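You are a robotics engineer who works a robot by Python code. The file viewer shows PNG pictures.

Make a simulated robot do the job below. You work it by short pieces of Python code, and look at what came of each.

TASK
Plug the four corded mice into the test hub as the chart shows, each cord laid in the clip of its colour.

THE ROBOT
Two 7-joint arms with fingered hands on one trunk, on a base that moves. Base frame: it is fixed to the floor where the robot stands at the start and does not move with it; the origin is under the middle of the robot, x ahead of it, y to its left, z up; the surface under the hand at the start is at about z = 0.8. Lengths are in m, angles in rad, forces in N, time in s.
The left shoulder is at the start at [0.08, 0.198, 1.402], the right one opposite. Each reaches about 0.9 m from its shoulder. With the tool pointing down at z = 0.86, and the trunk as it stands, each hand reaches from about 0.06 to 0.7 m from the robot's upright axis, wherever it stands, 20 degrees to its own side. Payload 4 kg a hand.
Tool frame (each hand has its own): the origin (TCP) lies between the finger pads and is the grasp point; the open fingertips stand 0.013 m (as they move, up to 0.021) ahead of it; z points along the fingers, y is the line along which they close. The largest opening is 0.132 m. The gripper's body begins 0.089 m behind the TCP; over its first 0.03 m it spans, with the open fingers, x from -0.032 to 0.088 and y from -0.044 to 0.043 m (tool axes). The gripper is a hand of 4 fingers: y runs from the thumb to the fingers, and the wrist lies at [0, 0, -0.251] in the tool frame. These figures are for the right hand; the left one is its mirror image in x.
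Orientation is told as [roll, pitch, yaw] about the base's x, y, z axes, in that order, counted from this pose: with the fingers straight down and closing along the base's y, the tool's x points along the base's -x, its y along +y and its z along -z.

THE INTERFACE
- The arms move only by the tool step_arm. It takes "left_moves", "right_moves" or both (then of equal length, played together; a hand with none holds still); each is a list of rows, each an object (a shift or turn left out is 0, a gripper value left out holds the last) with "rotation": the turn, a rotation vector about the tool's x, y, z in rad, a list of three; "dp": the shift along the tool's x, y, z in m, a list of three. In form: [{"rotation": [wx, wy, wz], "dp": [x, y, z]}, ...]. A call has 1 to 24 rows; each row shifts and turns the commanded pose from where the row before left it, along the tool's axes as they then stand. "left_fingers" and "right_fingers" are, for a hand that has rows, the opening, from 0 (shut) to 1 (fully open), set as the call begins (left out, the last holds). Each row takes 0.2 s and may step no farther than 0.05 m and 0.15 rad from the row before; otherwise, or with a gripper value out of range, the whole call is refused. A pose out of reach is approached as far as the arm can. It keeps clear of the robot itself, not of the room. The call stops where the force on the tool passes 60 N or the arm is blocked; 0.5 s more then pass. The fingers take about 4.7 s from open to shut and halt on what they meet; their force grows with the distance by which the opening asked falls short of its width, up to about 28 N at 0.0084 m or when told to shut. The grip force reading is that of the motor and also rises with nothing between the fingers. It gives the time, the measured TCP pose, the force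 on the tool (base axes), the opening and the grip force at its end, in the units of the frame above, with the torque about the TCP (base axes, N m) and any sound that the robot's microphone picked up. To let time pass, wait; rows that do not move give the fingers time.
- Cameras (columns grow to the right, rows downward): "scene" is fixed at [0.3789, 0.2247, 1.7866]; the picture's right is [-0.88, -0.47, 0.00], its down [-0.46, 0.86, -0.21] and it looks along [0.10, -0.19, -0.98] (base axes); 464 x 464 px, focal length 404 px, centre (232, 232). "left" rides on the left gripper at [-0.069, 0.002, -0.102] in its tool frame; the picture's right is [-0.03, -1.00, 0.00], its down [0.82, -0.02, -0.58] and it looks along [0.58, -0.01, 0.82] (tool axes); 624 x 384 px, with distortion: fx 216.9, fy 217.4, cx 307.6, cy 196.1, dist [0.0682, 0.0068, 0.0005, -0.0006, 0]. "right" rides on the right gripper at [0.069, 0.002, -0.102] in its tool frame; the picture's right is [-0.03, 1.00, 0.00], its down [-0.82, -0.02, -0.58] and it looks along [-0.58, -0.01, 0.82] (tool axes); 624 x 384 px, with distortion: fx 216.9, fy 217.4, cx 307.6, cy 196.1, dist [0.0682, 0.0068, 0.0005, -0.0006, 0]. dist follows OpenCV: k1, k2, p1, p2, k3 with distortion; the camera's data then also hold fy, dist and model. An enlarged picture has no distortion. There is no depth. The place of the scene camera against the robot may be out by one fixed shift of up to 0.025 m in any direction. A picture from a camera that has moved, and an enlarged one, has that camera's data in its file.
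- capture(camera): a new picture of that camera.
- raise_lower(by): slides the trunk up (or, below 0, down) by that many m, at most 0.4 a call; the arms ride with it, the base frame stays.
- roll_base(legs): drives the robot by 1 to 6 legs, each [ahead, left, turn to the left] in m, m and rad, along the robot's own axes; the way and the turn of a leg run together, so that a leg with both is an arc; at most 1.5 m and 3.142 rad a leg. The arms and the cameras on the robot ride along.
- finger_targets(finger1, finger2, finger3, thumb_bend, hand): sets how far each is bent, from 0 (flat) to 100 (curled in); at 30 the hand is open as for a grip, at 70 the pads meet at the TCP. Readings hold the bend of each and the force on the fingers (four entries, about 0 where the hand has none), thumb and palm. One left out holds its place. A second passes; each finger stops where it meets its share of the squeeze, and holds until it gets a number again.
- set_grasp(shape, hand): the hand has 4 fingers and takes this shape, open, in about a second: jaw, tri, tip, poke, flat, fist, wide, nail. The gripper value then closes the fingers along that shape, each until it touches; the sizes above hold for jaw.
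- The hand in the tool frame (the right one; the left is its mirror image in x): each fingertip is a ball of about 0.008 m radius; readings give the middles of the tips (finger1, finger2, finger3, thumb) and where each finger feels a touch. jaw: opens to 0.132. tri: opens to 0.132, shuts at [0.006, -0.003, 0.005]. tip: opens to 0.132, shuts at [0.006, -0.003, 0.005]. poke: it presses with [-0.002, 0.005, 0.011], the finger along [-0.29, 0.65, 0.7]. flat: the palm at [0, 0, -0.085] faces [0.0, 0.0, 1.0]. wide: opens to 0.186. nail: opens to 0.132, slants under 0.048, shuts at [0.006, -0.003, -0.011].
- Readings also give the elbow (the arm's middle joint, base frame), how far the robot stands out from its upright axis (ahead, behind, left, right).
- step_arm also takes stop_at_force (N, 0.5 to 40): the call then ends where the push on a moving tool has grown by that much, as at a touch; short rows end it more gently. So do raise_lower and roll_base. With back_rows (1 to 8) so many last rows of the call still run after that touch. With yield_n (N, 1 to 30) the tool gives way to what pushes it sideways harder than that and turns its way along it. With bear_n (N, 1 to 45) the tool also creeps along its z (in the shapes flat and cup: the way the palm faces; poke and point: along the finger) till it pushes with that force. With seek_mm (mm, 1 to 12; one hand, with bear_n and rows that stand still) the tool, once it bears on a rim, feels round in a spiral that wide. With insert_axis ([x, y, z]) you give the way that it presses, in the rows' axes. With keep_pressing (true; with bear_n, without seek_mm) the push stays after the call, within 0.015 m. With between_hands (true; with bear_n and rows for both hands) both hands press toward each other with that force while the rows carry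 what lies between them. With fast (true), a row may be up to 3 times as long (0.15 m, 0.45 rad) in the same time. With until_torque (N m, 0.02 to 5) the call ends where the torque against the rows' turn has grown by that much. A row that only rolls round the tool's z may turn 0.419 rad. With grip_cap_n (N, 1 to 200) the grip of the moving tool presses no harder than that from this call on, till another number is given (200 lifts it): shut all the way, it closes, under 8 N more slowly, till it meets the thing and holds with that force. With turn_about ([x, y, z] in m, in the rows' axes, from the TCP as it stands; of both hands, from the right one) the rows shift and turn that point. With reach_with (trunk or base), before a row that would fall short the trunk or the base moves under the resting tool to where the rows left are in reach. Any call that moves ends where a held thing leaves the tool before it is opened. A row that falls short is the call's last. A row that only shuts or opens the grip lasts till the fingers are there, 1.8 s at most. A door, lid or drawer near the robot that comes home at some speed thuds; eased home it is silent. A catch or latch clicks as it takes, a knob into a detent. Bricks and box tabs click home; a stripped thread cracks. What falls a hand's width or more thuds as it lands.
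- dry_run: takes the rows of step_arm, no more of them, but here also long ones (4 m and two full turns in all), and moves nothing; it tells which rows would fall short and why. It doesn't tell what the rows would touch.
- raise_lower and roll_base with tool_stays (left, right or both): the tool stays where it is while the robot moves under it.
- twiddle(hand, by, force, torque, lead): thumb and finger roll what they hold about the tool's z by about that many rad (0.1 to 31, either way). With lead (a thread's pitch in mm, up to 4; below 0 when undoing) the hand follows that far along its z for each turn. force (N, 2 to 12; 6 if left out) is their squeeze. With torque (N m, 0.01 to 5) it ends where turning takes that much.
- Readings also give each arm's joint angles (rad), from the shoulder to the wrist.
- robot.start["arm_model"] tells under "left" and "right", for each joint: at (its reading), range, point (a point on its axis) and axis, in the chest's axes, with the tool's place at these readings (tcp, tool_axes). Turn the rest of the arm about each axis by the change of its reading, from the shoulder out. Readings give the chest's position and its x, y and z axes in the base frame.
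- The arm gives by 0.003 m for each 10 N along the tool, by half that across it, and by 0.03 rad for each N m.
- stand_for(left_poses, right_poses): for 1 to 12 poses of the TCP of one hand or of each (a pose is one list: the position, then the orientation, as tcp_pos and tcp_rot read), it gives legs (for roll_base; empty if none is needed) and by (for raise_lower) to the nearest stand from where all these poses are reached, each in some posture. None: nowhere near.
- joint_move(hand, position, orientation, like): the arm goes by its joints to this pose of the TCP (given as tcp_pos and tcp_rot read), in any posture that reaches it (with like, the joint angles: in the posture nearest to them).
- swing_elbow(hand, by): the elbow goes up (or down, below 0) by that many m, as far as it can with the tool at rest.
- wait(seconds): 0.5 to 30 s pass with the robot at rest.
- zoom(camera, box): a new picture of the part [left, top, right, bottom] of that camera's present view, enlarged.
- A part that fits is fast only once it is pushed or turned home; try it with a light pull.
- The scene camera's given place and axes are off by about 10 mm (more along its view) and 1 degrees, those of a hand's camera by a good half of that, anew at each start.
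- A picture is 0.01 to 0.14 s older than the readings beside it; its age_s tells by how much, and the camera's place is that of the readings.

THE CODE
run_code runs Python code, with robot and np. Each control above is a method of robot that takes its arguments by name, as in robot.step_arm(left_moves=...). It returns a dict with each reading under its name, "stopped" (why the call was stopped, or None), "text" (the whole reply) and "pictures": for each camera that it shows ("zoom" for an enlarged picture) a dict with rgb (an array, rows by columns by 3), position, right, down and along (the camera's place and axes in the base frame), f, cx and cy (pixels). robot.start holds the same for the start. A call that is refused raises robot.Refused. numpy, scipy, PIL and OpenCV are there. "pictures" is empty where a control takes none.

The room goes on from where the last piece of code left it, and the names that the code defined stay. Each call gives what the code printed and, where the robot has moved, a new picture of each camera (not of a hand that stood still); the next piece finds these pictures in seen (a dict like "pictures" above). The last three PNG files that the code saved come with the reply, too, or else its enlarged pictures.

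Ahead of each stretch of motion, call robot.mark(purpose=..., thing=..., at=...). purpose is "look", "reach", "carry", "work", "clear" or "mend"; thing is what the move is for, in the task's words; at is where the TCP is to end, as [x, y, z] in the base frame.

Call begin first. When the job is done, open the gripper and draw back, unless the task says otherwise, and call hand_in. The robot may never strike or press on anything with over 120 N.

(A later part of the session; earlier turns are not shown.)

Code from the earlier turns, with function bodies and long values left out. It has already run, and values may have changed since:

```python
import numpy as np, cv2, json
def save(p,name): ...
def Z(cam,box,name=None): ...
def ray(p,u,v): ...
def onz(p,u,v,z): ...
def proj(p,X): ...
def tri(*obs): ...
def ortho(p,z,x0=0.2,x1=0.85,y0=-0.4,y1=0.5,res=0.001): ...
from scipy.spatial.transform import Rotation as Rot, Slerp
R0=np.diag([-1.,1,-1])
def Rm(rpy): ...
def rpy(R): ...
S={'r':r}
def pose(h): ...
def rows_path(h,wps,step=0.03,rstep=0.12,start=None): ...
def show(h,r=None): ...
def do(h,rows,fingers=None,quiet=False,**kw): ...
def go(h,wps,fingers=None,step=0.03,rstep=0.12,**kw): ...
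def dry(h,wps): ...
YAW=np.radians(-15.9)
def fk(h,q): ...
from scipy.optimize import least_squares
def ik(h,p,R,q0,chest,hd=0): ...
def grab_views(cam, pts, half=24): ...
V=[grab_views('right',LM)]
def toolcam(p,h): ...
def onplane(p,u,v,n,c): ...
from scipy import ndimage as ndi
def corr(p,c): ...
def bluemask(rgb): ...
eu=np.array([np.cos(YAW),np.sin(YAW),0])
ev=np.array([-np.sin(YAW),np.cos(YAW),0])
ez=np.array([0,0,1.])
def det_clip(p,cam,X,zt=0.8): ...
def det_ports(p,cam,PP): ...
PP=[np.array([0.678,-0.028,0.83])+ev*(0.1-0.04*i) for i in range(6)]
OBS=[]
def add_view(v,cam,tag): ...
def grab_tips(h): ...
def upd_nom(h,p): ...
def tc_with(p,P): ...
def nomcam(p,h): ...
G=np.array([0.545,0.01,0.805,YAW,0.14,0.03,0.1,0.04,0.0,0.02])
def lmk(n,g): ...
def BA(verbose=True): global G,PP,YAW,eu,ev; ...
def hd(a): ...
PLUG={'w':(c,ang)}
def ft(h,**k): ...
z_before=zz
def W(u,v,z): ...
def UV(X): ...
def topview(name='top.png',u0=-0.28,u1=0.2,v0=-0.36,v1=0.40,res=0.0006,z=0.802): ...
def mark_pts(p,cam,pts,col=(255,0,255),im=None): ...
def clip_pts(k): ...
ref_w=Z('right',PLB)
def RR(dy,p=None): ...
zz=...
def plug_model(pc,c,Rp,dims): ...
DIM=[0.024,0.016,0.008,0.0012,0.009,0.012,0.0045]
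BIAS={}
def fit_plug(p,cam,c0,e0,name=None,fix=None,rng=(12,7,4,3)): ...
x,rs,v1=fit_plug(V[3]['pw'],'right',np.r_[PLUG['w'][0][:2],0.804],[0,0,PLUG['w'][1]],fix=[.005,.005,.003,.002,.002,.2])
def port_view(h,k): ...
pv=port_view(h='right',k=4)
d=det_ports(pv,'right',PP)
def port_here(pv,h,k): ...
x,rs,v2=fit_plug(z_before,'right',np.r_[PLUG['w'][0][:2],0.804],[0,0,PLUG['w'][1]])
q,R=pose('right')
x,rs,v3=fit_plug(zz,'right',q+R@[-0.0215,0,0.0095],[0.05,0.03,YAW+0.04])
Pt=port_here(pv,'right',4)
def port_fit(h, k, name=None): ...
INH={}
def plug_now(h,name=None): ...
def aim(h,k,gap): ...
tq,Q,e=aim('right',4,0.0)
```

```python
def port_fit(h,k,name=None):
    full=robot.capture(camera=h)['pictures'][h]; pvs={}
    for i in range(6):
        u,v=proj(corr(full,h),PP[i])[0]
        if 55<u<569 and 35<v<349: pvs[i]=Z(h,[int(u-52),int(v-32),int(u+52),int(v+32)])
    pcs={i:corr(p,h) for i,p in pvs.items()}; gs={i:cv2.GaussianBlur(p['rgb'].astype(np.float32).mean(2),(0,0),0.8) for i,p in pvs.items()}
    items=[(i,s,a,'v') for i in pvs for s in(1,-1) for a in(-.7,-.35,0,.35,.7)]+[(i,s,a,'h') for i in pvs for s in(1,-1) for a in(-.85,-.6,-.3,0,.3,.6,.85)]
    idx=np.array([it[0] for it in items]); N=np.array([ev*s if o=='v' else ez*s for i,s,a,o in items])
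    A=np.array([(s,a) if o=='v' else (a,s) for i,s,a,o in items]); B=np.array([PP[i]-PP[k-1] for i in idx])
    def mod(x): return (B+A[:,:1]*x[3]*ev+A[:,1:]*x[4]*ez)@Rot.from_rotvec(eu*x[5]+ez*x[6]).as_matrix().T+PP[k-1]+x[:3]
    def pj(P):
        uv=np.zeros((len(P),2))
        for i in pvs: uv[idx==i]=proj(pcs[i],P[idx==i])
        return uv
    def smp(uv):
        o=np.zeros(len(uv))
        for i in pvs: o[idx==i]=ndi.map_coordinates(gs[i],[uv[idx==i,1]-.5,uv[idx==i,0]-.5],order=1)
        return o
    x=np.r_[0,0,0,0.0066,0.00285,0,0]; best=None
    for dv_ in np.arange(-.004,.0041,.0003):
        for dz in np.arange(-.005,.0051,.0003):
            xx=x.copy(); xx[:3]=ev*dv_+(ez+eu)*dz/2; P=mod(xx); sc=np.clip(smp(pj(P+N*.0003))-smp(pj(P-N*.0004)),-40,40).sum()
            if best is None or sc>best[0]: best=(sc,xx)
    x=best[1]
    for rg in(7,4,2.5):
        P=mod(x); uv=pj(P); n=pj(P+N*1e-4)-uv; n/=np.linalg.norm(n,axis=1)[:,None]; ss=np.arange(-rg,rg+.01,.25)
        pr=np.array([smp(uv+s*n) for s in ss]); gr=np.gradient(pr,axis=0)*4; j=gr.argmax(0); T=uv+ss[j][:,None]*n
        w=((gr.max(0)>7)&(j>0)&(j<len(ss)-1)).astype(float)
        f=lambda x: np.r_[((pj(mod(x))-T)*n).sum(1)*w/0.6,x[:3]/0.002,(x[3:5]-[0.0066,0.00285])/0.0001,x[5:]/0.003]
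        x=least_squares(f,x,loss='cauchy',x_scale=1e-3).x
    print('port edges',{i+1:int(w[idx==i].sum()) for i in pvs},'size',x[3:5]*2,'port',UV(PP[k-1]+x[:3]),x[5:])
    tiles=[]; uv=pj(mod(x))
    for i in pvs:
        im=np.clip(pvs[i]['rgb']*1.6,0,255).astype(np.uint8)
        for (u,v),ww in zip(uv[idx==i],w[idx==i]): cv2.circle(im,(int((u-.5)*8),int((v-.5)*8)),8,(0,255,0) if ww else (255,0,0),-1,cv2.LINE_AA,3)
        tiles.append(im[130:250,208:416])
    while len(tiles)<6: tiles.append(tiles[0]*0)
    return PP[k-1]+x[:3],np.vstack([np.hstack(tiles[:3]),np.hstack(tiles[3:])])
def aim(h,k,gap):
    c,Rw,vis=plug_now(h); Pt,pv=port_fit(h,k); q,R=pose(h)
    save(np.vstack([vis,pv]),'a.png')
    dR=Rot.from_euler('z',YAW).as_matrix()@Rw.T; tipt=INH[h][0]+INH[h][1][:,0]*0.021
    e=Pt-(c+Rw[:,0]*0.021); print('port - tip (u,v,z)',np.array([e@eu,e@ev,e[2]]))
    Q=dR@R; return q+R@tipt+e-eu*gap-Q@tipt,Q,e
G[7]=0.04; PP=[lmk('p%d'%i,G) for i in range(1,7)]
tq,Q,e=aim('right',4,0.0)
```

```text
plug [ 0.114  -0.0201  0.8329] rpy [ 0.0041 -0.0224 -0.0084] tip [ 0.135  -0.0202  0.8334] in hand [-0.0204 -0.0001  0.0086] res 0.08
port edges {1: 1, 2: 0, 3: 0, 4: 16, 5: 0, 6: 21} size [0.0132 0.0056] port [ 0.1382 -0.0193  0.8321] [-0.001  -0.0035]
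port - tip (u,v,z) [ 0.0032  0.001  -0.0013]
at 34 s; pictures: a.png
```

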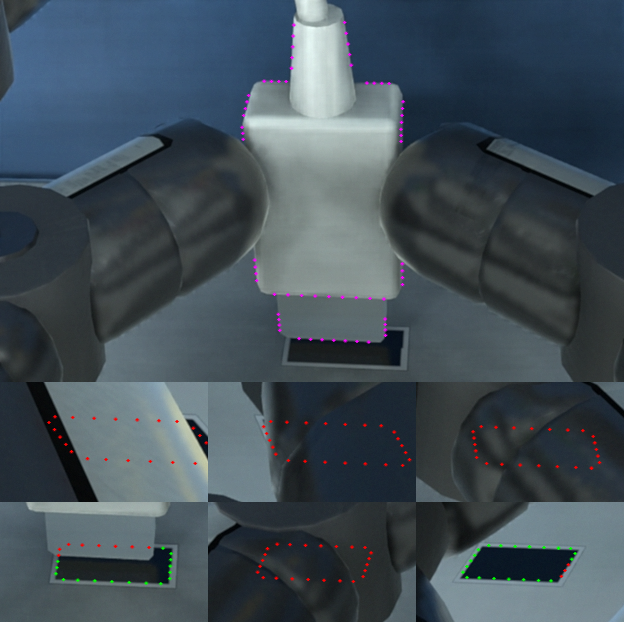

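```python
robot.mark(purpose='work',thing='white mouse plug, into port 4',at=(tq+eu*0.009).tolist())
q,R=pose('right'); t1=q+eu*0.001+ev*0.001-ez*0.0012
go('right',[(t1,None),(t1+eu*0.006,None,0.001)],stop_at_force=2.5)
tq,Q,e=aim('right',4,0.0)
```

```text
t 34.9 stopped stopped in row 6 (right hand): the held thing left the tool; the commanded pose is now the measured one
  tcp_pos [0.6378, -0.0394, 0.839]
  tcp_rot [-0.115, -0.017, -0.324]
  force [0.0, 0.4, 0.1]
  moment [-0.01, -0.02, 0.01]
  finger_gap 0.0307
  grip_force 0.0
  bend [62.0, 71.0, 71.0, 60.0]
  finger forces [0.0, 0.0, 0.1, 0.0, 0.0, 0.0]
  fingertips [[0.0179, 0.021, 0.0052], [-0.0191, 0.0073, 0.0018], [-0.0173, -0.007, 0.0032], [0.0182, -0.0251, 0.0055]]
  joint angles [-0.321, 0.749, 0.421, 0.487, 2.314, 2.114, 1.482]
  ["right joints allow a turn about the tool's z of: [1.571, -4.538]", 'chest position: [0.0016, 0.0012, 1.2571]', 'stopped in row 6 (right hand): the held thing left the tool; the commanded pose is now the measured one']
plug [ 0.1114 -0.0174  0.8429] rpy [-0.0689  0.1569 -0.037 ] tip [ 0.1322 -0.0182  0.8396] in hand [-0.0114  0.0001 -0.0033] res 0.18
port edges {1: 0, 2: 0, 3: 0, 4: 13, 5: 0, 6: 2} size [0.0132 0.0057] port [ 0.1384 -0.0191  0.8321] [ 0.0002 -0.0002]
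port - tip (u,v,z) [ 0.0062 -0.0008 -0.0075]
at 35 s; pictures: scene, right, a.png
```

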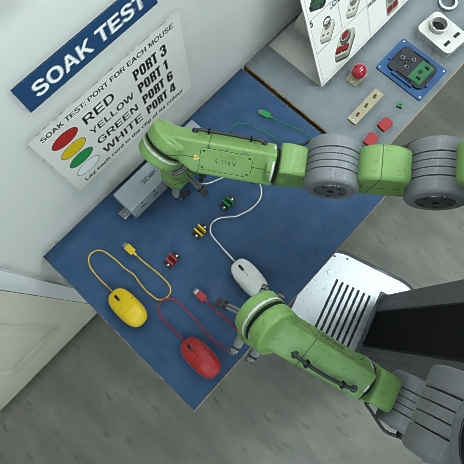

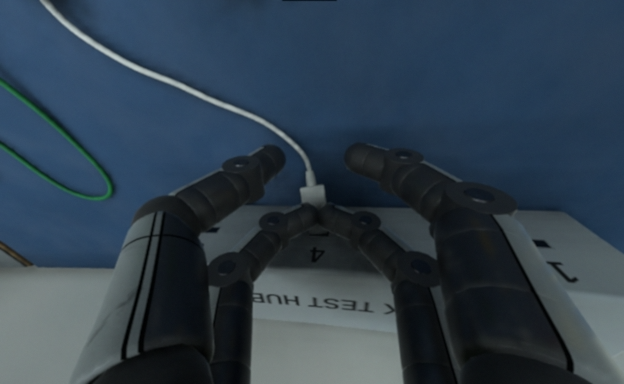

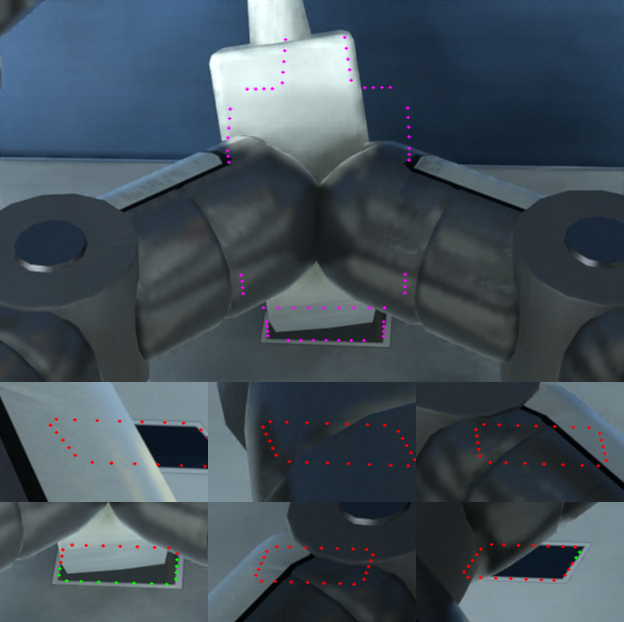

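```python
zz=Z('right',[255,165,375,245]); save(cv2.resize(np.clip(zz['rgb']*1.3,0,255).astype(np.uint8),None,fx=2,fy=2,interpolation=cv2.INTER_CUBIC),'a.png')
s1=Z('scene',[165,160,225,220],'b.png')
```

```text
at 35 s; pictures: a.png, b.png
```

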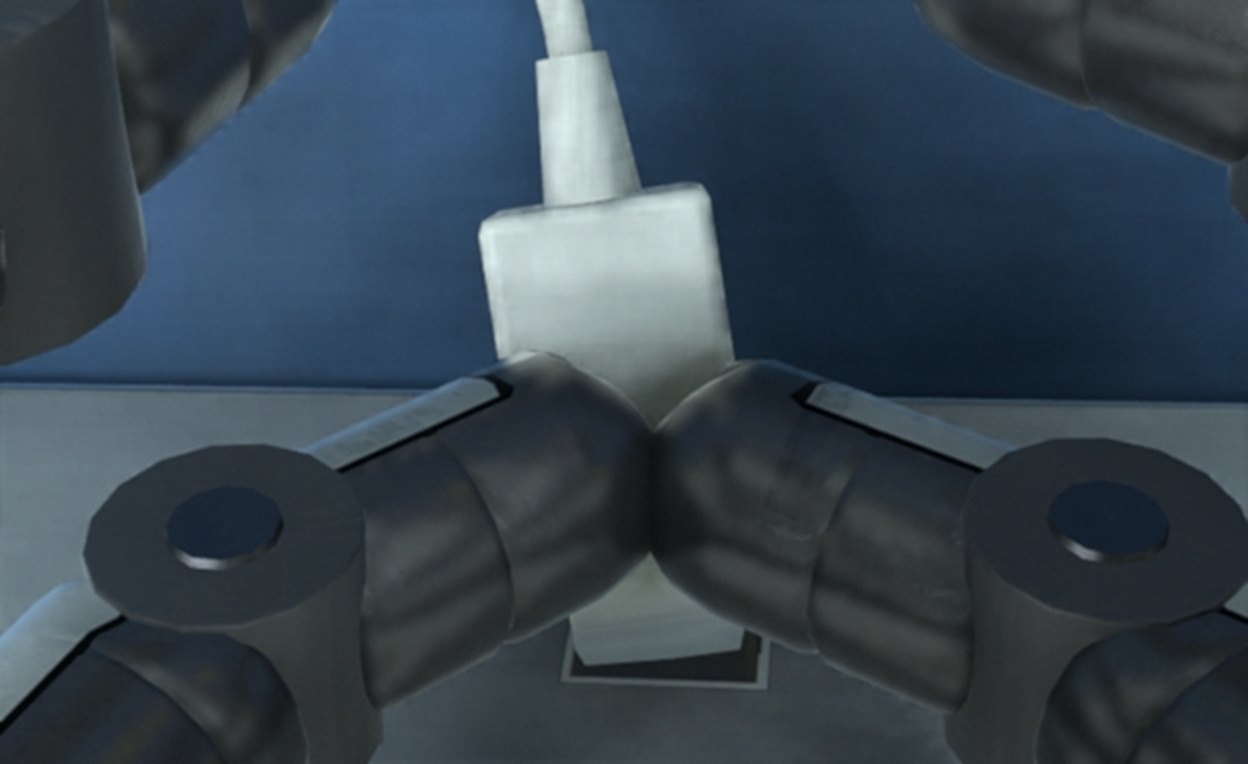

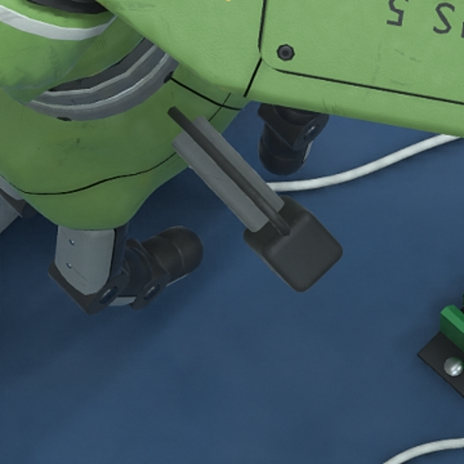

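```python
pc=corr(zz,'right')
mp=np.array([[-0.0117,-0.0077,0.003],[-0.0117,0.0077,0.003],[-0.022,-0.0024,0],[-0.022,0.0024,0],[0.0205,-0.0054,0.0017],[0.0205,0.0054,0.0017]])
ip=np.array([(482,218),(706,185),(537,61),(607,52),(584,666),(741,649)])/2
f=lambda x:np.r_[(proj(pc,mp@Rot.from_euler('xyz',x[3:]).as_matrix().T+x[:3])-ip).ravel(),x[3]/0.2]
s=least_squares(f,np.r_[W(0.12,-0.02,0.822),0,-0.5,YAW],x_scale=[.001]*3+[.05]*3); x=s.x
Rw=Rot.from_euler('xyz',x[3:]).as_matrix(); print(UV(x[:3]),x[3:]-[0,0,YAW],s.fun.round(1),UV(x[:3]+Rw[:,0]*0.021),UV(x[:3]-Rw[:,0]*0.022))
XH=x
q,R=pose('right'); print([UV(q+R@t) for t in np.array(S['r']['right_fingertips'])])
```

```text
[ 0.1205 -0.0223  0.8222] [-0.1797 -0.5531  0.1764] [ 0.2  0.3 -0.9  0.   1.   0.  -0.1 -0.8  0.9  1.2 -1.1 -0.7 -0.9] [ 0.1381 -0.0192  0.8332] [ 0.1021 -0.0256  0.8106]
[array([0.0835, 0.0035, 0.8311]), array([ 0.1198, -0.0114,  0.8367]), array([ 0.1173, -0.0257,  0.8369]), array([ 0.081 , -0.0423,  0.8361])]
at 35 s; pictures: none, as the robot has not moved
```

```python
FP=np.array([-0.018,0,0.004])
RwH=Rot.from_euler('xyz',XH[3:]).as_matrix(); gp=XH[:3]-RwH[:,0]*0.003
Q=Rm([-0.03,-0.55,YAW+0.10]); print(rpy(Q),UV(gp-Q@FP))
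robot.mark(purpose='mend',thing='white mouse plug, grip it anew',at=(gp-Q@FP).tolist())
q,R=pose('right'); f0=q+R@FP
Q1=Rm([-0.03,-0.22,YAW+0.06])
dry('right',[(gp-Q@FP,Q)])
go('right',[(q+ez*0.003,None),(f0+ez*0.004-eu*0.006-ev*0.004-Q1@FP,Q1,0.005)],rstep=0.06)
ft('right',finger1=0,thumb_bend=0,finger2=61,finger3=61)
zz=Z('right',[255,150,375,230],'a.png')
```

```text
[-0.03   -0.55   -0.1774] [ 0.1007 -0.0244  0.8146]
every row is in reach
right fingertips at the last pose, as now bent (base frame): [[0.627, -0.024, 0.801], [0.653, -0.043, 0.823], [0.651, -0.057, 0.823], [0.618, -0.069, 0.803]]
t 36.5 stopped None
  tcp_pos [0.6285, -0.0439, 0.8404]
  tcp_rot [-0.03, -0.216, -0.215]
  force [0.3, 0.1, 0.5]
  moment [0.0, 0.0, -0.01]
  finger_gap 0.0307
  grip_force 0.0
  bend [62.0, 71.0, 71.0, 60.0]
  finger forces [0.0, 0.0, 0.0, 0.0, 0.1, 0.0]
  fingertips [[0.0179, 0.021, 0.0052], [-0.0191, 0.0073, 0.0018], [-0.0173, -0.007, 0.0032], [0.0182, -0.0251, 0.0055]]
  joint angles [-0.333, 0.363, 0.658, 0.813, 2.318, 2.044, 1.415]
  ["right joints allow a turn about the tool's z of: [1.571, -4.538]", 'chest position: [0.0009, 0.0011, 1.2571]']
t 37.8 stopped None
  tcp_pos [0.6291, -0.0449, 0.8403]
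  tcp_rot [-0.03, -0.214, -0.215]
  force [-0.1, 0.0, 0.9]
  moment [-0.04, 0.01, 0.02]
  finger_gap 0.1491
  grip_force 0.0
  bend [26.0, 61.0, 61.0, 35.0]
  finger forces [0.0, 0.0, 0.1, 0.0, 0.1, 0.0]
  fingertips [[0.0186, 0.0791, -0.0012], [-0.0177, 0.0237, 0.0042], [-0.018, -0.0234, 0.0049], [0.0186, -0.0851, -0.0019]]
  joint angles [-0.333, 0.363, 0.656, 0.813, 2.318, 2.044, 1.415]
  ['left_mean force: [-0.1, 0.13, 0.31]', 'right_mean force: [-0.15, -0.05, 0.27]', 'chest position: [0.0012, 0.0011, 1.2571]']
at 38 s; pictures: scene, right, a.png
```

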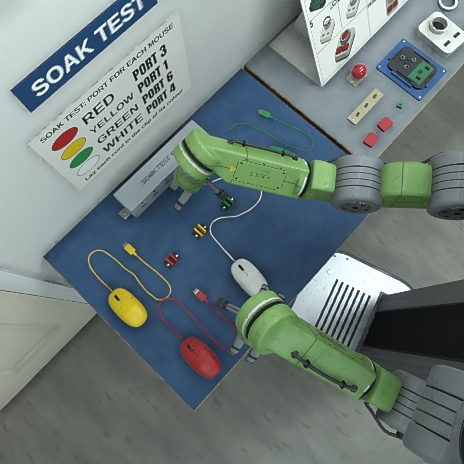

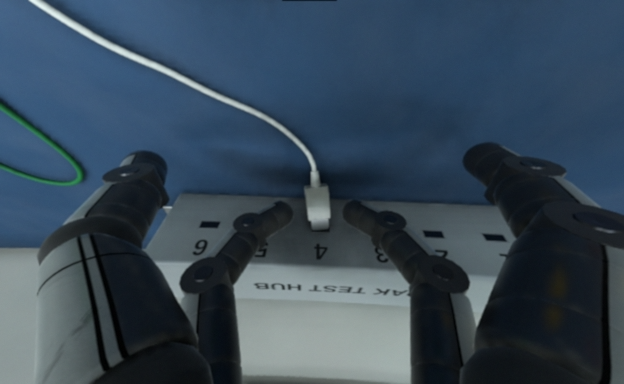

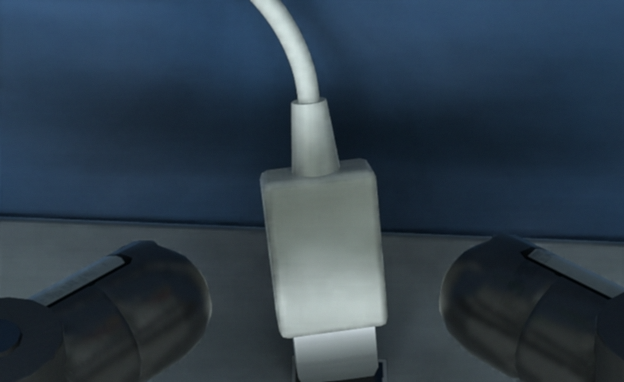

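```python
S['r']=robot.wait(seconds=0.5); show('right')
q,R=pose('right'); INH['right']=(R.T@(XH[:3]-q),R.T@RwH)
c,Rw,vis=plug_now('right'); c,Rw,vis=plug_now('right'); Pt,pv=port_fit('right',4); save(np.vstack([vis,pv]),'a.png')
```

```text
t 38.3 stopped None
  tcp_pos [0.6291, -0.0449, 0.8403]
  tcp_rot [-0.03, -0.214, -0.215]
  force [-0.8, 0.2, -0.3]
  moment [-0.01, 0.04, 0.03]
  finger_gap 0.1723
  grip_force 0.0
  bend [15.0, 61.0, 61.0, 27.0]
  finger forces [0.0, 0.0, 0.0, 0.1, 0.0, 0.0]
  fingertips [[0.0176, 0.0903, -0.0051], [-0.0177, 0.0237, 0.0042], [-0.018, -0.0234, 0.0049], [0.0178, -0.0983, -0.0088]]
  joint angles [-0.333, 0.363, 0.656, 0.813, 2.318, 2.044, 1.415]
  ['left_mean force: [0.06, -0.06, -0.02]', 'right_mean force: [0.07, -0.13, -0.14]', 'chest position: [0.0012, 0.0011, 1.2571]']
plug [ 0.1203 -0.0232  0.8225] rpy [-0.1546 -0.5029  0.1726] tip [ 0.1384 -0.02    0.8326] in hand [-0.0225  0.0002  0.0222] res 0.09
plug [ 0.1203 -0.0232  0.8225] rpy [-0.1533 -0.5041  0.1725] tip [ 0.1384 -0.02    0.8326] in hand [-0.0225  0.0002  0.0223] res 0.1
port edges {1: 24, 2: 24, 3: 0, 4: 15, 5: 0, 6: 24} size [0.0132 0.0056] port [ 0.1388 -0.0198  0.8318] [0.002  0.0005]
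at 38 s; pictures: scene, right, a.png
```

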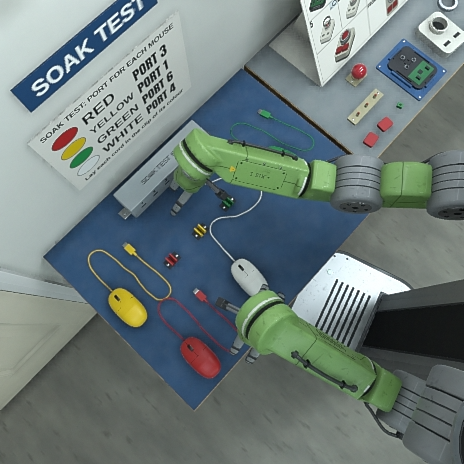

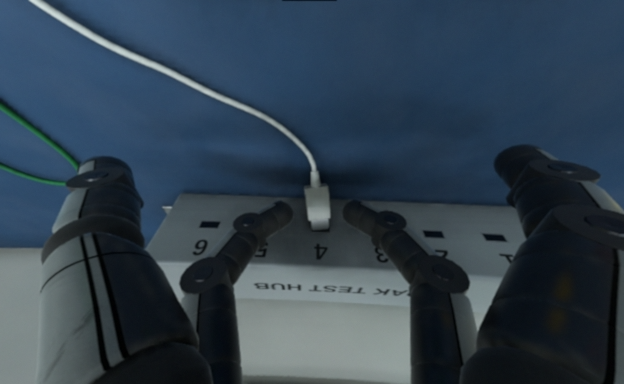

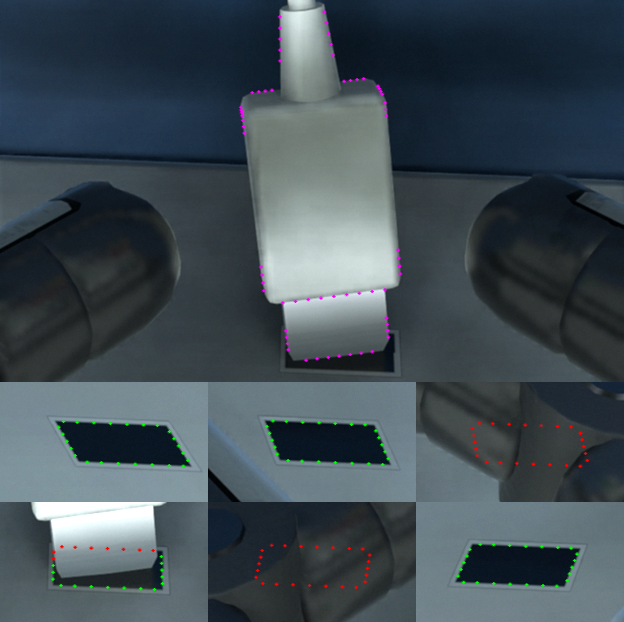

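```python
q,R=pose('right'); gp=q+R@(INH['right'][0]-INH['right'][1][:,0]*0.003)
Q=Rm([-0.05,-0.50,YAW+0.12]); f0=q+R@FP
Qm=Rm([-0.04,-0.40,YAW+0.10])
go('right',[((f0*0.6+gp*0.4)-Qm@FP,Qm,0.003),(gp-Q@FP,Q,0.003),(gp-Q@FP,Q)],rstep=0.05,stop_at_force=3)
q,R=pose('right'); INH['right']=(R.T@(c-q),R.T@Rw)
c,Rw,vis=plug_now('right'); c,Rw,vis=plug_now('right','a.png')
```

```text
t 40.4 stopped None
  tcp_pos [0.636, -0.0479, 0.8161]
  tcp_rot [-0.051, -0.502, -0.164]
  force [0.5, -0.1, 1.1]
  moment [0.03, -0.01, -0.02]
  finger_gap 0.1866
  grip_force 0.1
  bend [0.0, 61.0, 61.0, 28.0]
  finger forces [0.0, 0.0, 0.1, 0.0, 0.1, 0.0]
  fingertips [[0.0173, 0.103, -0.0131], [-0.0177, 0.0237, 0.0042], [-0.018, -0.0234, 0.0049], [0.0178, -0.0989, -0.0111]]
  joint angles [-0.394, 0.152, 0.621, 1.056, 2.316, 1.707, 1.602]
  ["right joints allow a turn about the tool's z of: [1.396, -4.712]", 'chest position: [0.0009, 0.0011, 1.2571]']
plug [ 0.1199 -0.0242  0.8234] rpy [-0.1613 -0.4894  0.1694] tip [ 0.1382 -0.0211  0.8333] in hand [-0.0194  0.0012  0.004 ] res 0.12
plug [ 0.1198 -0.0242  0.8235] rpy [-0.1641 -0.4894  0.1691] tip [ 0.1381 -0.0211  0.8333] in hand [-0.0194  0.0012  0.0039] res 0.12
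at 40 s; pictures: scene, right, a.png
```

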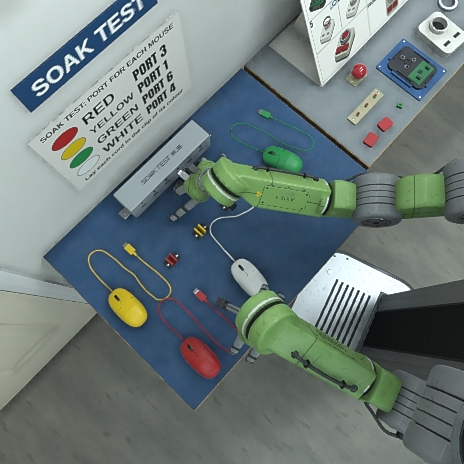

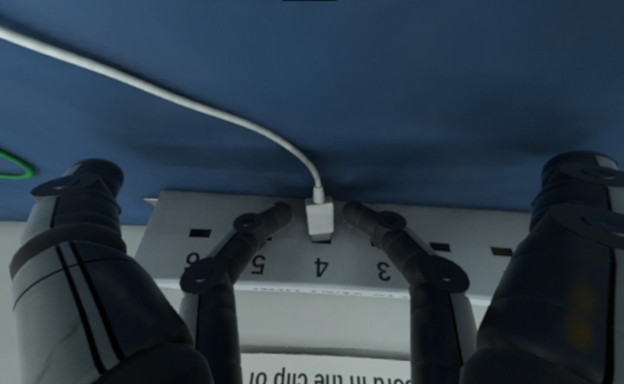

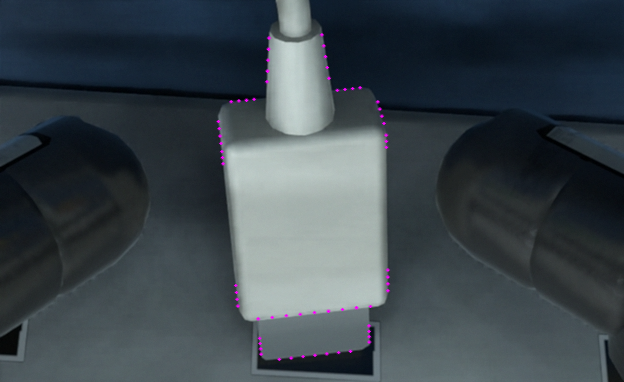

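```python
do('right',[{'dp':[0.0013,0.001,0]}],quiet=True)
ft('right',finger2=76,finger3=76)
c,Rw,vis=plug_now('right'); c,Rw,vis=plug_now('right','a.png')
```

```text
t 41.8 stopped None
  tcp_pos [0.6347, -0.0471, 0.8164]
  tcp_rot [-0.051, -0.502, -0.162]
  force [-0.5, -0.8, -0.4]
  moment [0.02, 0.01, -0.01]
  finger_gap 0.1866
  grip_force 9.0
  bend [0.0, 68.0, 68.0, 28.0]
  finger forces [0.1, 9.0, 8.7, 0.0, 0.0, 0.1]
  fingertips [[0.0173, 0.103, -0.0131], [-0.0183, 0.0128, 0.0031], [-0.0181, -0.0128, 0.0031], [0.0178, -0.0989, -0.0111]]
  joint angles [-0.396, 0.147, 0.621, 1.059, 2.314, 1.707, 1.604]
  ['left_mean force: [-0.03, -0.03, -0.08]', 'right_mean force: [0.14, 0.13, -0.07]', 'right_touch: [-, [-0.019, 0.0077, 0.0033], [-0.018, -0.0081, 0.0023], -]', 'chest position: [0.0009, 0.0011, 1.2571]']
plug [ 0.1174 -0.0242  0.8236] rpy [-0.1028 -0.4768  0.1915] tip [ 0.1357 -0.0207  0.8332] in hand [-0.0205  0.0002  0.0036] res 0.15
plug [ 0.1173 -0.0242  0.8248] rpy [-0.1396 -0.4038  0.1808] tip [ 0.1363 -0.0207  0.833 ] in hand [-0.021   0.0002  0.0024] res 0.11
at 42 s; pictures: scene, a.png
```

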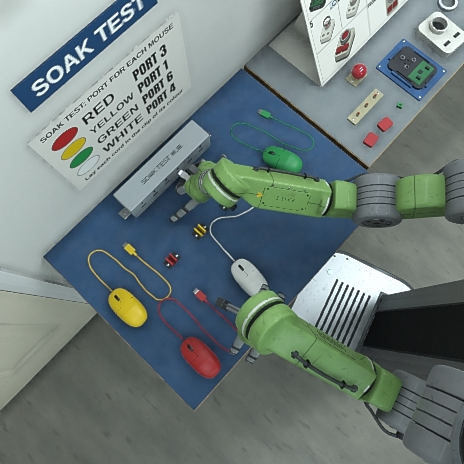

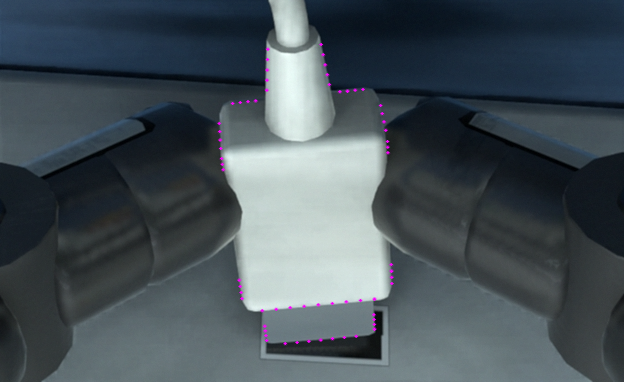

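```python
for i in range(3): c,Rw,vis=plug_now('right')
tq,Q,e=aim('right',4,0.004); print(UV(tq),rpy(Q))
robot.mark(purpose='work',thing='white mouse plug, into port 4',at=(tq+eu*0.013).tolist())
def swing(h,tq,Q,back=0.002,n=6):
    q,R=pose(h); tipt=INH[h][0]+INH[h][1][:,0]*0.021; a=q+R@tipt; b=tq+Q@tipt
    sl=Slerp([0,1],Rot.from_matrix([R,Q])); w=[]
    for s in np.linspace(0,1,n+1)[1:]:
        Ri=sl(s).as_matrix(); w.append((a+(b-a)*s-eu*back*np.sqrt(abs(np.sin(np.pi*s)))-Ri@tipt,Ri))
    return w+[w[-1]]
w=swing('right',tq,Q,0.003,8)
tx=robot.dry_run(right_moves=rows_path('right',w+[(tq+eu*0.016,Q)],4,6))['text']; print(tx)
if 'fall short' not in tx:
    go('right',w,stop_at_force=4)
    plug_now('right'); tq,Q,e=aim('right',4,0.0)
```

```text
plug [ 0.1175 -0.0242  0.8247] rpy [-0.1497 -0.4104  0.1821] tip [ 0.1364 -0.0207  0.833 ] in hand [-0.0211  0.0002  0.0026] res 0.1
plug [ 0.1175 -0.0242  0.8247] rpy [-0.1509 -0.4111  0.1819] tip [ 0.1365 -0.0207  0.833 ] in hand [-0.0211  0.0002  0.0027] res 0.1
plug [ 0.1177 -0.0241  0.8247] rpy [-0.1171 -0.4016  0.1834] tip [ 0.1367 -0.0206  0.8329] in hand [-0.0213  0.0002  0.0027] res 0.27
plug [ 0.1175 -0.0242  0.8247] rpy [-0.1424 -0.407   0.181 ] tip [ 0.1365 -0.0207  0.833 ] in hand [-0.0211  0.0002  0.0026] res 0.1
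port edges {1: 23, 2: 24, 3: 0, 4: 9, 5: 0, 6: 12} size [0.0132 0.0057] port [ 0.1399 -0.019   0.832 ] [0.004  0.0121]
port - tip (u,v,z) [ 0.0034  0.0017 -0.001 ]
[ 0.0952 -0.0172  0.8323] [ 0.0656 -0.0866 -0.3482]
every row is in reach
right fingertips at the last pose, as now bent (base frame): [[0.664, 0.061, 0.85], [0.669, -0.035, 0.832], [0.66, -0.059, 0.83], [0.596, -0.129, 0.835]]
t 44.1 stopped None
  tcp_pos [0.6328, -0.0353, 0.8333]
  tcp_rot [0.071, -0.09, -0.349]
  force [-0.2, -0.7, 0.2]
  moment [0.0, 0.04, 0.0]
  finger_gap 0.1866
  grip_force 9.1
  bend [0.0, 68.0, 68.0, 28.0]
  finger forces [0.0, 8.7, 9.0, 0.0, 0.0, 0.1]
  fingertips [[0.0173, 0.103, -0.0131], [-0.0183, 0.0128, 0.0031], [-0.0181, -0.0128, 0.0031], [0.0178, -0.0989, -0.0111]]
  joint angles [-0.283, 0.471, 0.571, 0.749, 2.45, 2.059, 1.506]
  ['right_touch: [-, [-0.0189, 0.0079, 0.0025], [-0.0178, -0.0082, 0.0024], -]', "right joints allow a turn about the tool's z of: [1.571, -4.538]", 'chest position: [0.0011, 0.001, 1.2571]']
plug [ 0.1168 -0.0182  0.8313] rpy [ 0.0205 -0.0411  0.0075] tip [ 0.1378 -0.018   0.8322] in hand [-0.0212  0.0002  0.0027] res 0.16
plug [ 0.1169 -0.0182  0.831 ] rpy [ 0.0226 -0.045   0.0073] tip [ 0.1379 -0.0181  0.8319] in hand [-0.0212  0.0002  0.0027] res 0.15
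port edges {1: 24, 2: 24, 3: 0, 4: 16, 5: 0, 6: 22} size [0.0132 0.0056] port [ 0.1393 -0.0208  0.8314] [ 0.0003 -0.    ]
port - tip (u,v,z) [ 0.0014 -0.0027 -0.0005]
at 44 s; pictures: scene, right, a.png
```

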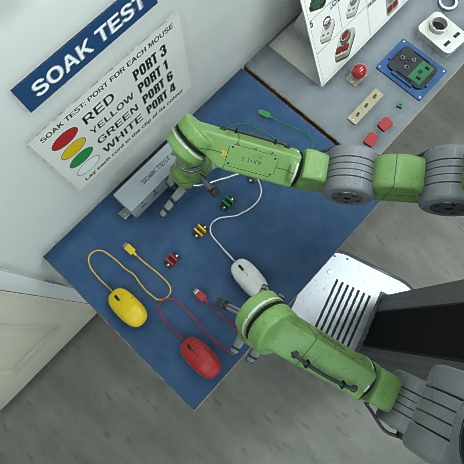

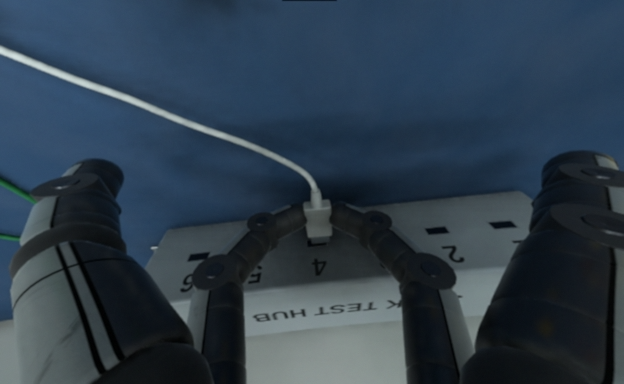

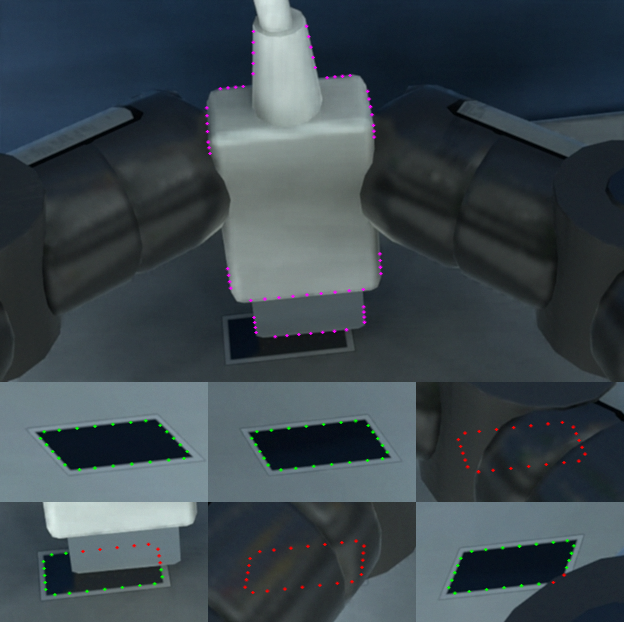

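```python
def nudge(h,Q,d,frac=0.7,**kw):
    q,R=pose(h); tipt=INH[h][0]+INH[h][1][:,0]*0.021
    Q2=Slerp([0,1],Rot.from_matrix([R,Q]))(frac).as_matrix(); t=q+R@tipt+d-Q2@tipt
    return go(h,[(t,Q2,0.002),(t,Q2)],rstep=0.03,**kw)
nudge('right',Q,e-eu*0.0016,stop_at_force=3,quiet=True)
tq,Q,e=aim('right',4,0.0)
```

```text
plug [ 0.1161 -0.0191  0.8296] rpy [ 0.0064 -0.0106  0.0014] tip [ 0.1371 -0.0191  0.8298] in hand [-0.0212  0.0002  0.0028] res 0.16
port edges {1: 24, 2: 24, 3: 0, 4: 23, 5: 5, 6: 18} size [0.0132 0.0056] port [ 0.1387 -0.0192  0.8319] [0.0005 0.0015]
port - tip (u,v,z) [ 0.0016 -0.0001  0.0021]
at 45 s; pictures: scene, a.png
```

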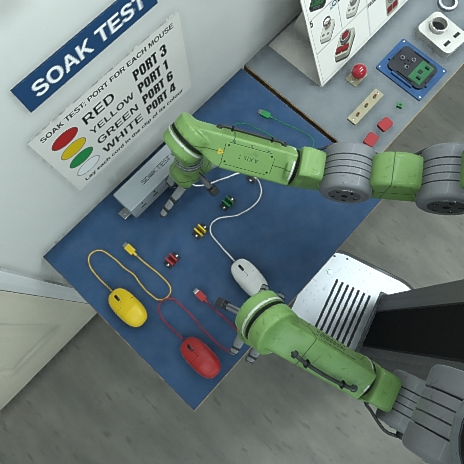

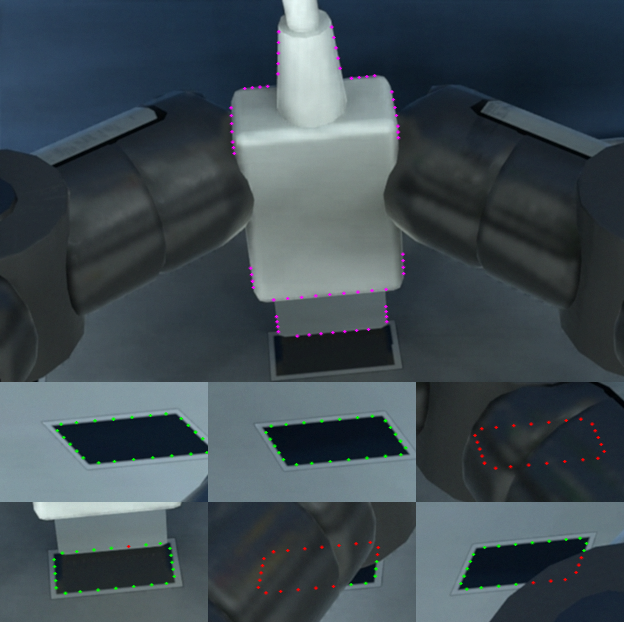

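```python
nudge('right',Q,ez*0.002+eu*0.0004,frac=0,stop_at_force=3,quiet=True)
tq,Q,e=aim('right',4,0.0)
```

```text
plug [ 0.1167 -0.0211  0.8331] rpy [ 0.0086 -0.0117  0.0021] tip [ 0.1377 -0.0211  0.8333] in hand [-0.0212  0.0002  0.0028] res 0.16
port edges {1: 22, 2: 24, 3: 0, 4: 8, 5: 0, 6: 12} size [0.0132 0.0057] port [ 0.14   -0.0197  0.8315] [0.0048 0.0091]
port - tip (u,v,z) [ 0.0023  0.0014 -0.0018]
at 46 s; pictures: scene, a.png
```

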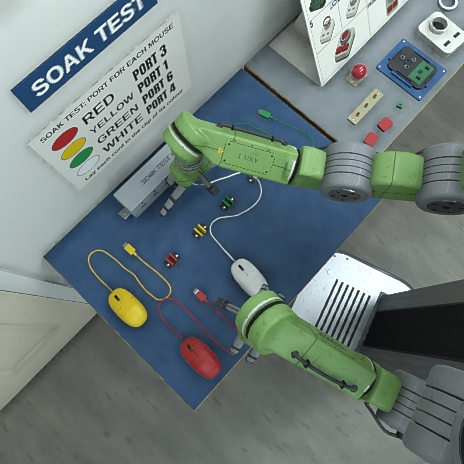

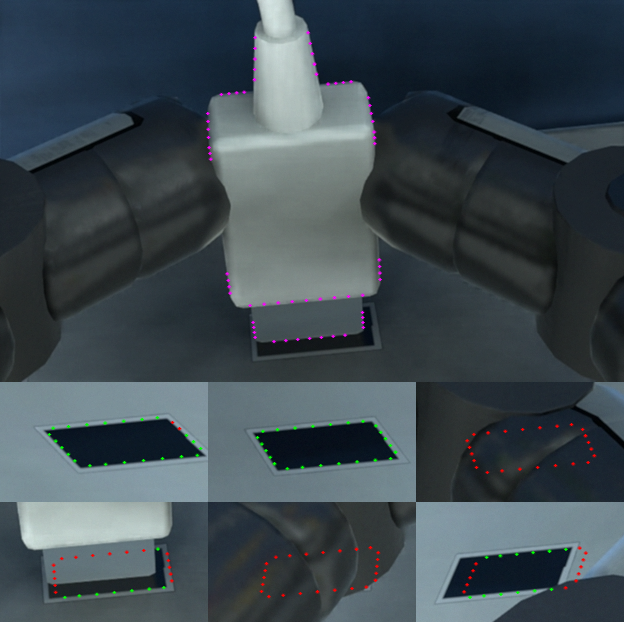

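```python
for i in range(3):
    p=Z('right',[266,176,370,240]); print(p['position'],p['along'],p['age_s'])
print(S['r']['right_tcp_pos'],UV(S['r']['right_tcp_pos']),S['r']['right_tcp_rot'],S['r']['stopped'],S['r']['right_force'])
def port_fit(h,k,name=None):
    full=robot.capture(camera=h)['pictures'][h]; pvs={}
    for i in range(6):
        u,v=proj(corr(full,h),PP[i])[0]
        if 55<u<569 and 35<v<349: pvs[i]=Z(h,[int(u-52),int(v-32),int(u+52),int(v+32)])
    pcs={i:corr(p,h) for i,p in pvs.items()}; gs={i:np.log(8+cv2.GaussianBlur(p['rgb'].astype(np.float32).mean(2),(0,0),0.8))*60 for i,p in pvs.items()}
    items=[(i,s,a,'v') for i in pvs for s in(1,-1) for a in(-.7,-.35,0,.35,.7)]+[(i,s,a,'h') for i in pvs for s in(1,-1) for a in(-.85,-.6,-.3,0,.3,.6,.85)]
    idx=np.array([it[0] for it in items]); N=np.array([ev*s if o=='v' else ez*s for i,s,a,o in items])
    A=np.array([(s,a) if o=='v' else (a,s) for i,s,a,o in items]); B=np.array([PP[i]-PP[k-1] for i in idx])
    def mod(x): return (B+A[:,:1]*x[3]*ev+A[:,1:]*x[4]*ez)@Rot.from_rotvec(eu*x[5]+ez*x[6]).as_matrix().T+PP[k-1]+x[:3]
    def pj(P):
        uv=np.zeros((len(P),2))
        for i in pvs: uv[idx==i]=proj(pcs[i],P[idx==i])
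        return uv
    def smp(uv):
        o=np.zeros(uv.shape[:-1])
        for i in pvs: o[...,idx==i]=ndi.map_coordinates(gs[i],[uv[...,idx==i,1]-.5,uv[...,idx==i,0]-.5],order=1)
        return o
    x=np.r_[0,0,0,0.0066,0.0028,0,0]; P=mod(x); a0=pj(P+N*.00035); b0=pj(P-N*.00045); u0=pj(P)
    rd=PP[k-1]-pcs[k-1]['position']; rd/=np.linalg.norm(rd); cr=np.cross(ev,rd)
    dirs=[np.r_[ev,0,0,0,0],np.r_[cr,0,0,0,0],np.r_[rd,0,0,0,0],np.r_[0,0,0,0,0,.7,-.7]]
    J=np.array([(pj(mod(x+d*1e-4))-u0)/1e-4 for d in dirs])
    g=np.stack(np.meshgrid(np.arange(-.005,.0051,.0003),np.arange(-.0045,.0046,.0003),np.arange(-.0036,.0037,.0006),[-.006,-.003,0,.003,.006]),-1).reshape(-1,4)
    D=np.einsum('na,apk->npk',g,J); sc=np.clip(smp(a0+D)-smp(b0+D),-20,50).sum(1); x=x+g[sc.argmax()]@np.array(dirs)
    for rg in(5,3,2.5):
        P=mod(x); uv=pj(P); n=pj(P+N*1e-4)-uv; n/=np.linalg.norm(n,axis=1)[:,None]; ss=np.arange(-rg,rg+.01,.25)
        pr=np.array([smp(uv+s*n) for s in ss]); gr=np.gradient(np.exp(pr/60),axis=0)*4; j=gr.argmax(0); T=uv+ss[j][:,None]*n
        w=((gr.max(0)>5)&(j>0)&(j<len(ss)-1)).astype(float)
        f=lambda x: np.r_[((pj(mod(x))-T)*n).sum(1)*w/0.6,x[:3]/0.002,(x[3:5]-[0.0066,0.0028])/0.00005,x[5:]/0.003]
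        x=least_squares(f,x,loss='cauchy',x_scale=1e-3).x
    print('port edges',{i+1:int(w[idx==i].sum()) for i in pvs},'port',UV(PP[k-1]+x[:3]),x[5:])
    tiles=[]; uv=pj(mod(x))
    for i in pvs:
        im=np.clip(pvs[i]['rgb']*1.6,0,255).astype(np.uint8)
        for (u,v),ww in zip(uv[idx==i],w[idx==i]): cv2.circle(im,(int((u-.5)*8),int((v-.5)*8)),8,(0,255,0) if ww else (255,0,0),-1,cv2.LINE_AA,3)
        tiles.append(im[130:250,208:416])
    while len(tiles)<6: tiles.append(tiles[0]*0)
    return PP[k-1]+x[:3],np.vstack([np.hstack(tiles[:3]),np.hstack(tiles[3:])])
tq,Q,e=aim('right',4,0.0)
```

```text
[ 0.5606 -0.0177  0.9313] [ 0.5996 -0.187  -0.7781] 0.039
[ 0.5606 -0.0177  0.9313] [ 0.5996 -0.187  -0.7781] 0.039
[ 0.5606 -0.0177  0.9313] [ 0.5996 -0.187  -0.7781] 0.039
[0.633, -0.0382, 0.8341] [ 0.0954 -0.0177  0.8341] [0.052, -0.061, -0.347] None [-0.4, -0.4, 1.1]
plug [ 0.1167 -0.0211  0.8331] rpy [ 0.009  -0.0114  0.0019] tip [ 0.1377 -0.0211  0.8333] in hand [-0.0212  0.0002  0.0028] res 0.15
port edges {1: 24, 2: 24, 3: 0, 4: 14, 5: 0, 6: 24} port [ 0.1385 -0.0204  0.8326] [0.0005 0.0011]
port - tip (u,v,z) [ 0.0008  0.0006 -0.0007]
at 46 s; pictures: a.png
```

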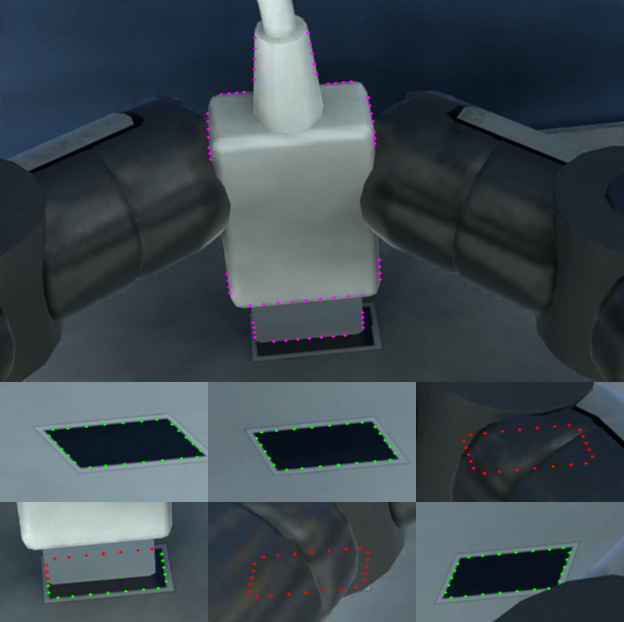

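```python
q,R=pose('right'); t1=q+eu*0.001+ev*0.0004-ez*0.0003
go('right',[(t1,None),(t1+eu*0.006,None,0.001)],stop_at_force=5)
tq,Q,e=aim('right',4,0.0)
```

```text
t 48.2 stopped stopped in row 7 (right hand): the force on the tool changed by as much as was asked; the commanded pose now lies on the row's line, as far along as the tool got
  tcp_pos [0.6354, -0.039, 0.8331]
  tcp_rot [0.048, -0.059, -0.35]
  force [-3.4, -0.2, -0.3]
  moment [-0.03, -0.02, 0.0]
  finger_gap 0.1866
  grip_force 9.2
  bend [0.0, 68.0, 68.0, 28.0]
  finger forces [0.0, 8.8, 9.4, 0.0, 0.0, 0.1]
  fingertips [[0.0173, 0.103, -0.0131], [-0.0183, 0.0128, 0.0031], [-0.0181, -0.0146, 0.0027], [0.0178, -0.0989, -0.0111]]
  joint angles [-0.274, 0.536, 0.536, 0.689, 2.445, 2.073, 1.494]
  ['right_touch: [-, [-0.0185, 0.0084, 0.0024], [-0.0178, -0.0082, 0.0041], -]', "right joints allow a turn about the tool's z of: [1.571, -4.538]", 'chest position: [0.001, 0.0011, 1.2571]', "stopped in row 7 (right hand): the force on the tool changed by as much as was asked; the commanded pose now lies on the row's line, as far along as the tool got"]
plug [ 0.1187 -0.0204  0.8319] rpy [0.0106 0.0298 0.0017] tip [ 0.1397 -0.0204  0.8313] in hand [-0.0202 -0.0002  0.0022] res 0.24
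port edges {1: 24, 2: 24, 3: 3, 4: 16, 5: 0, 6: 24} port [ 0.1382 -0.0205  0.8313] [ 0.0017 -0.0007]
port - tip (u,v,z) [-0.0015 -0.0001  0.    ]
at 48 s; pictures: scene, right, a.png
```

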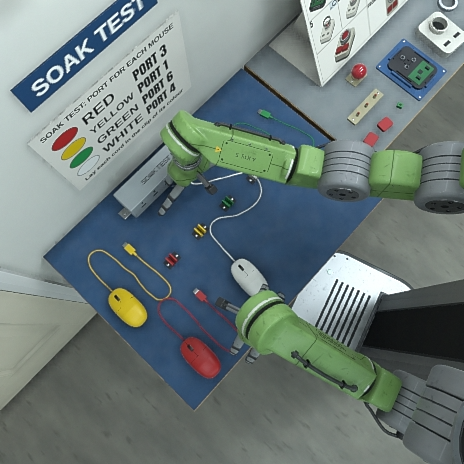

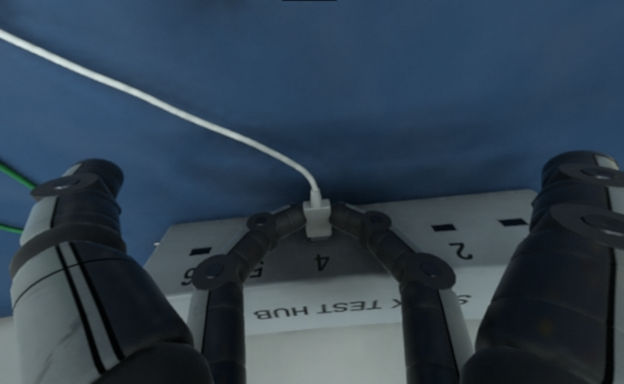

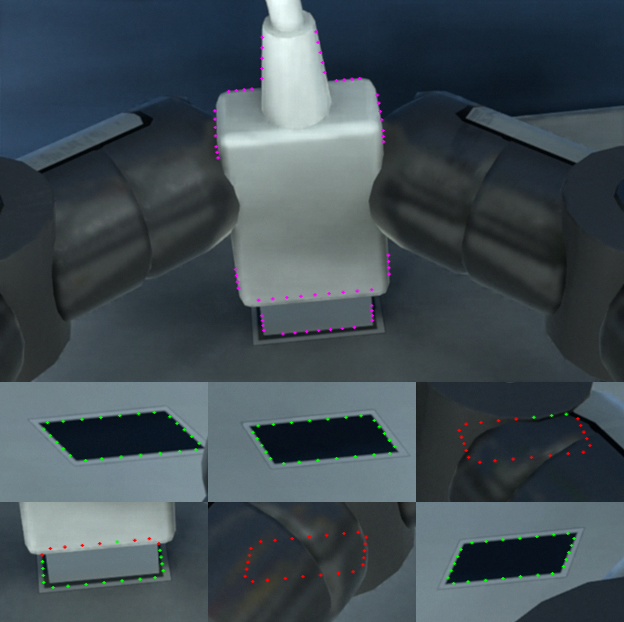

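```python
q,R=pose('right')
go('right',[(q+eu*0.008,None,0.0013)],stop_at_force=11)
tq,Q,e=aim('right',4,0.0)
```

```text
t 49.9 stopped None
  tcp_pos [0.6433, -0.0406, 0.8338]
  tcp_rot [0.047, -0.055, -0.35]
  force [-8.3, 0.7, 0.4]
  moment [0.0, 0.01, -0.04]
  finger_gap 0.1866
  grip_force 9.6
  bend [0.0, 68.0, 68.0, 28.0]
  finger forces [0.0, 8.7, 9.7, 0.1, 0.0, 0.0]
  fingertips [[0.0173, 0.103, -0.0131], [-0.0183, 0.0128, 0.0031], [-0.0181, -0.0146, 0.0027], [0.0178, -0.0989, -0.0111]]
  joint angles [-0.269, 0.583, 0.497, 0.658, 2.463, 2.047, 1.503]
  ['right_touch: [-, [-0.0191, 0.0085, 0.0022], [-0.0182, -0.0076, 0.0026], -]', "right joints allow a turn about the tool's z of: [1.571, -4.538]", 'chest position: [0.0016, -0.0004, 1.2548]']
plug [ 0.1255 -0.0196  0.832 ] rpy [-0.0239  0.0457 -0.0359] tip [ 0.1465 -0.0203  0.831 ] in hand [-0.0196 -0.0003  0.0014] res 0.14
port edges {1: 21, 2: 24, 3: 1, 4: 10, 5: 0, 6: 24} port [ 0.139  -0.0203  0.8315] [0.003 0.001]
port - tip (u,v,z) [-0.0075  0.      0.0005]
at 50 s; pictures: scene, right, a.png
```

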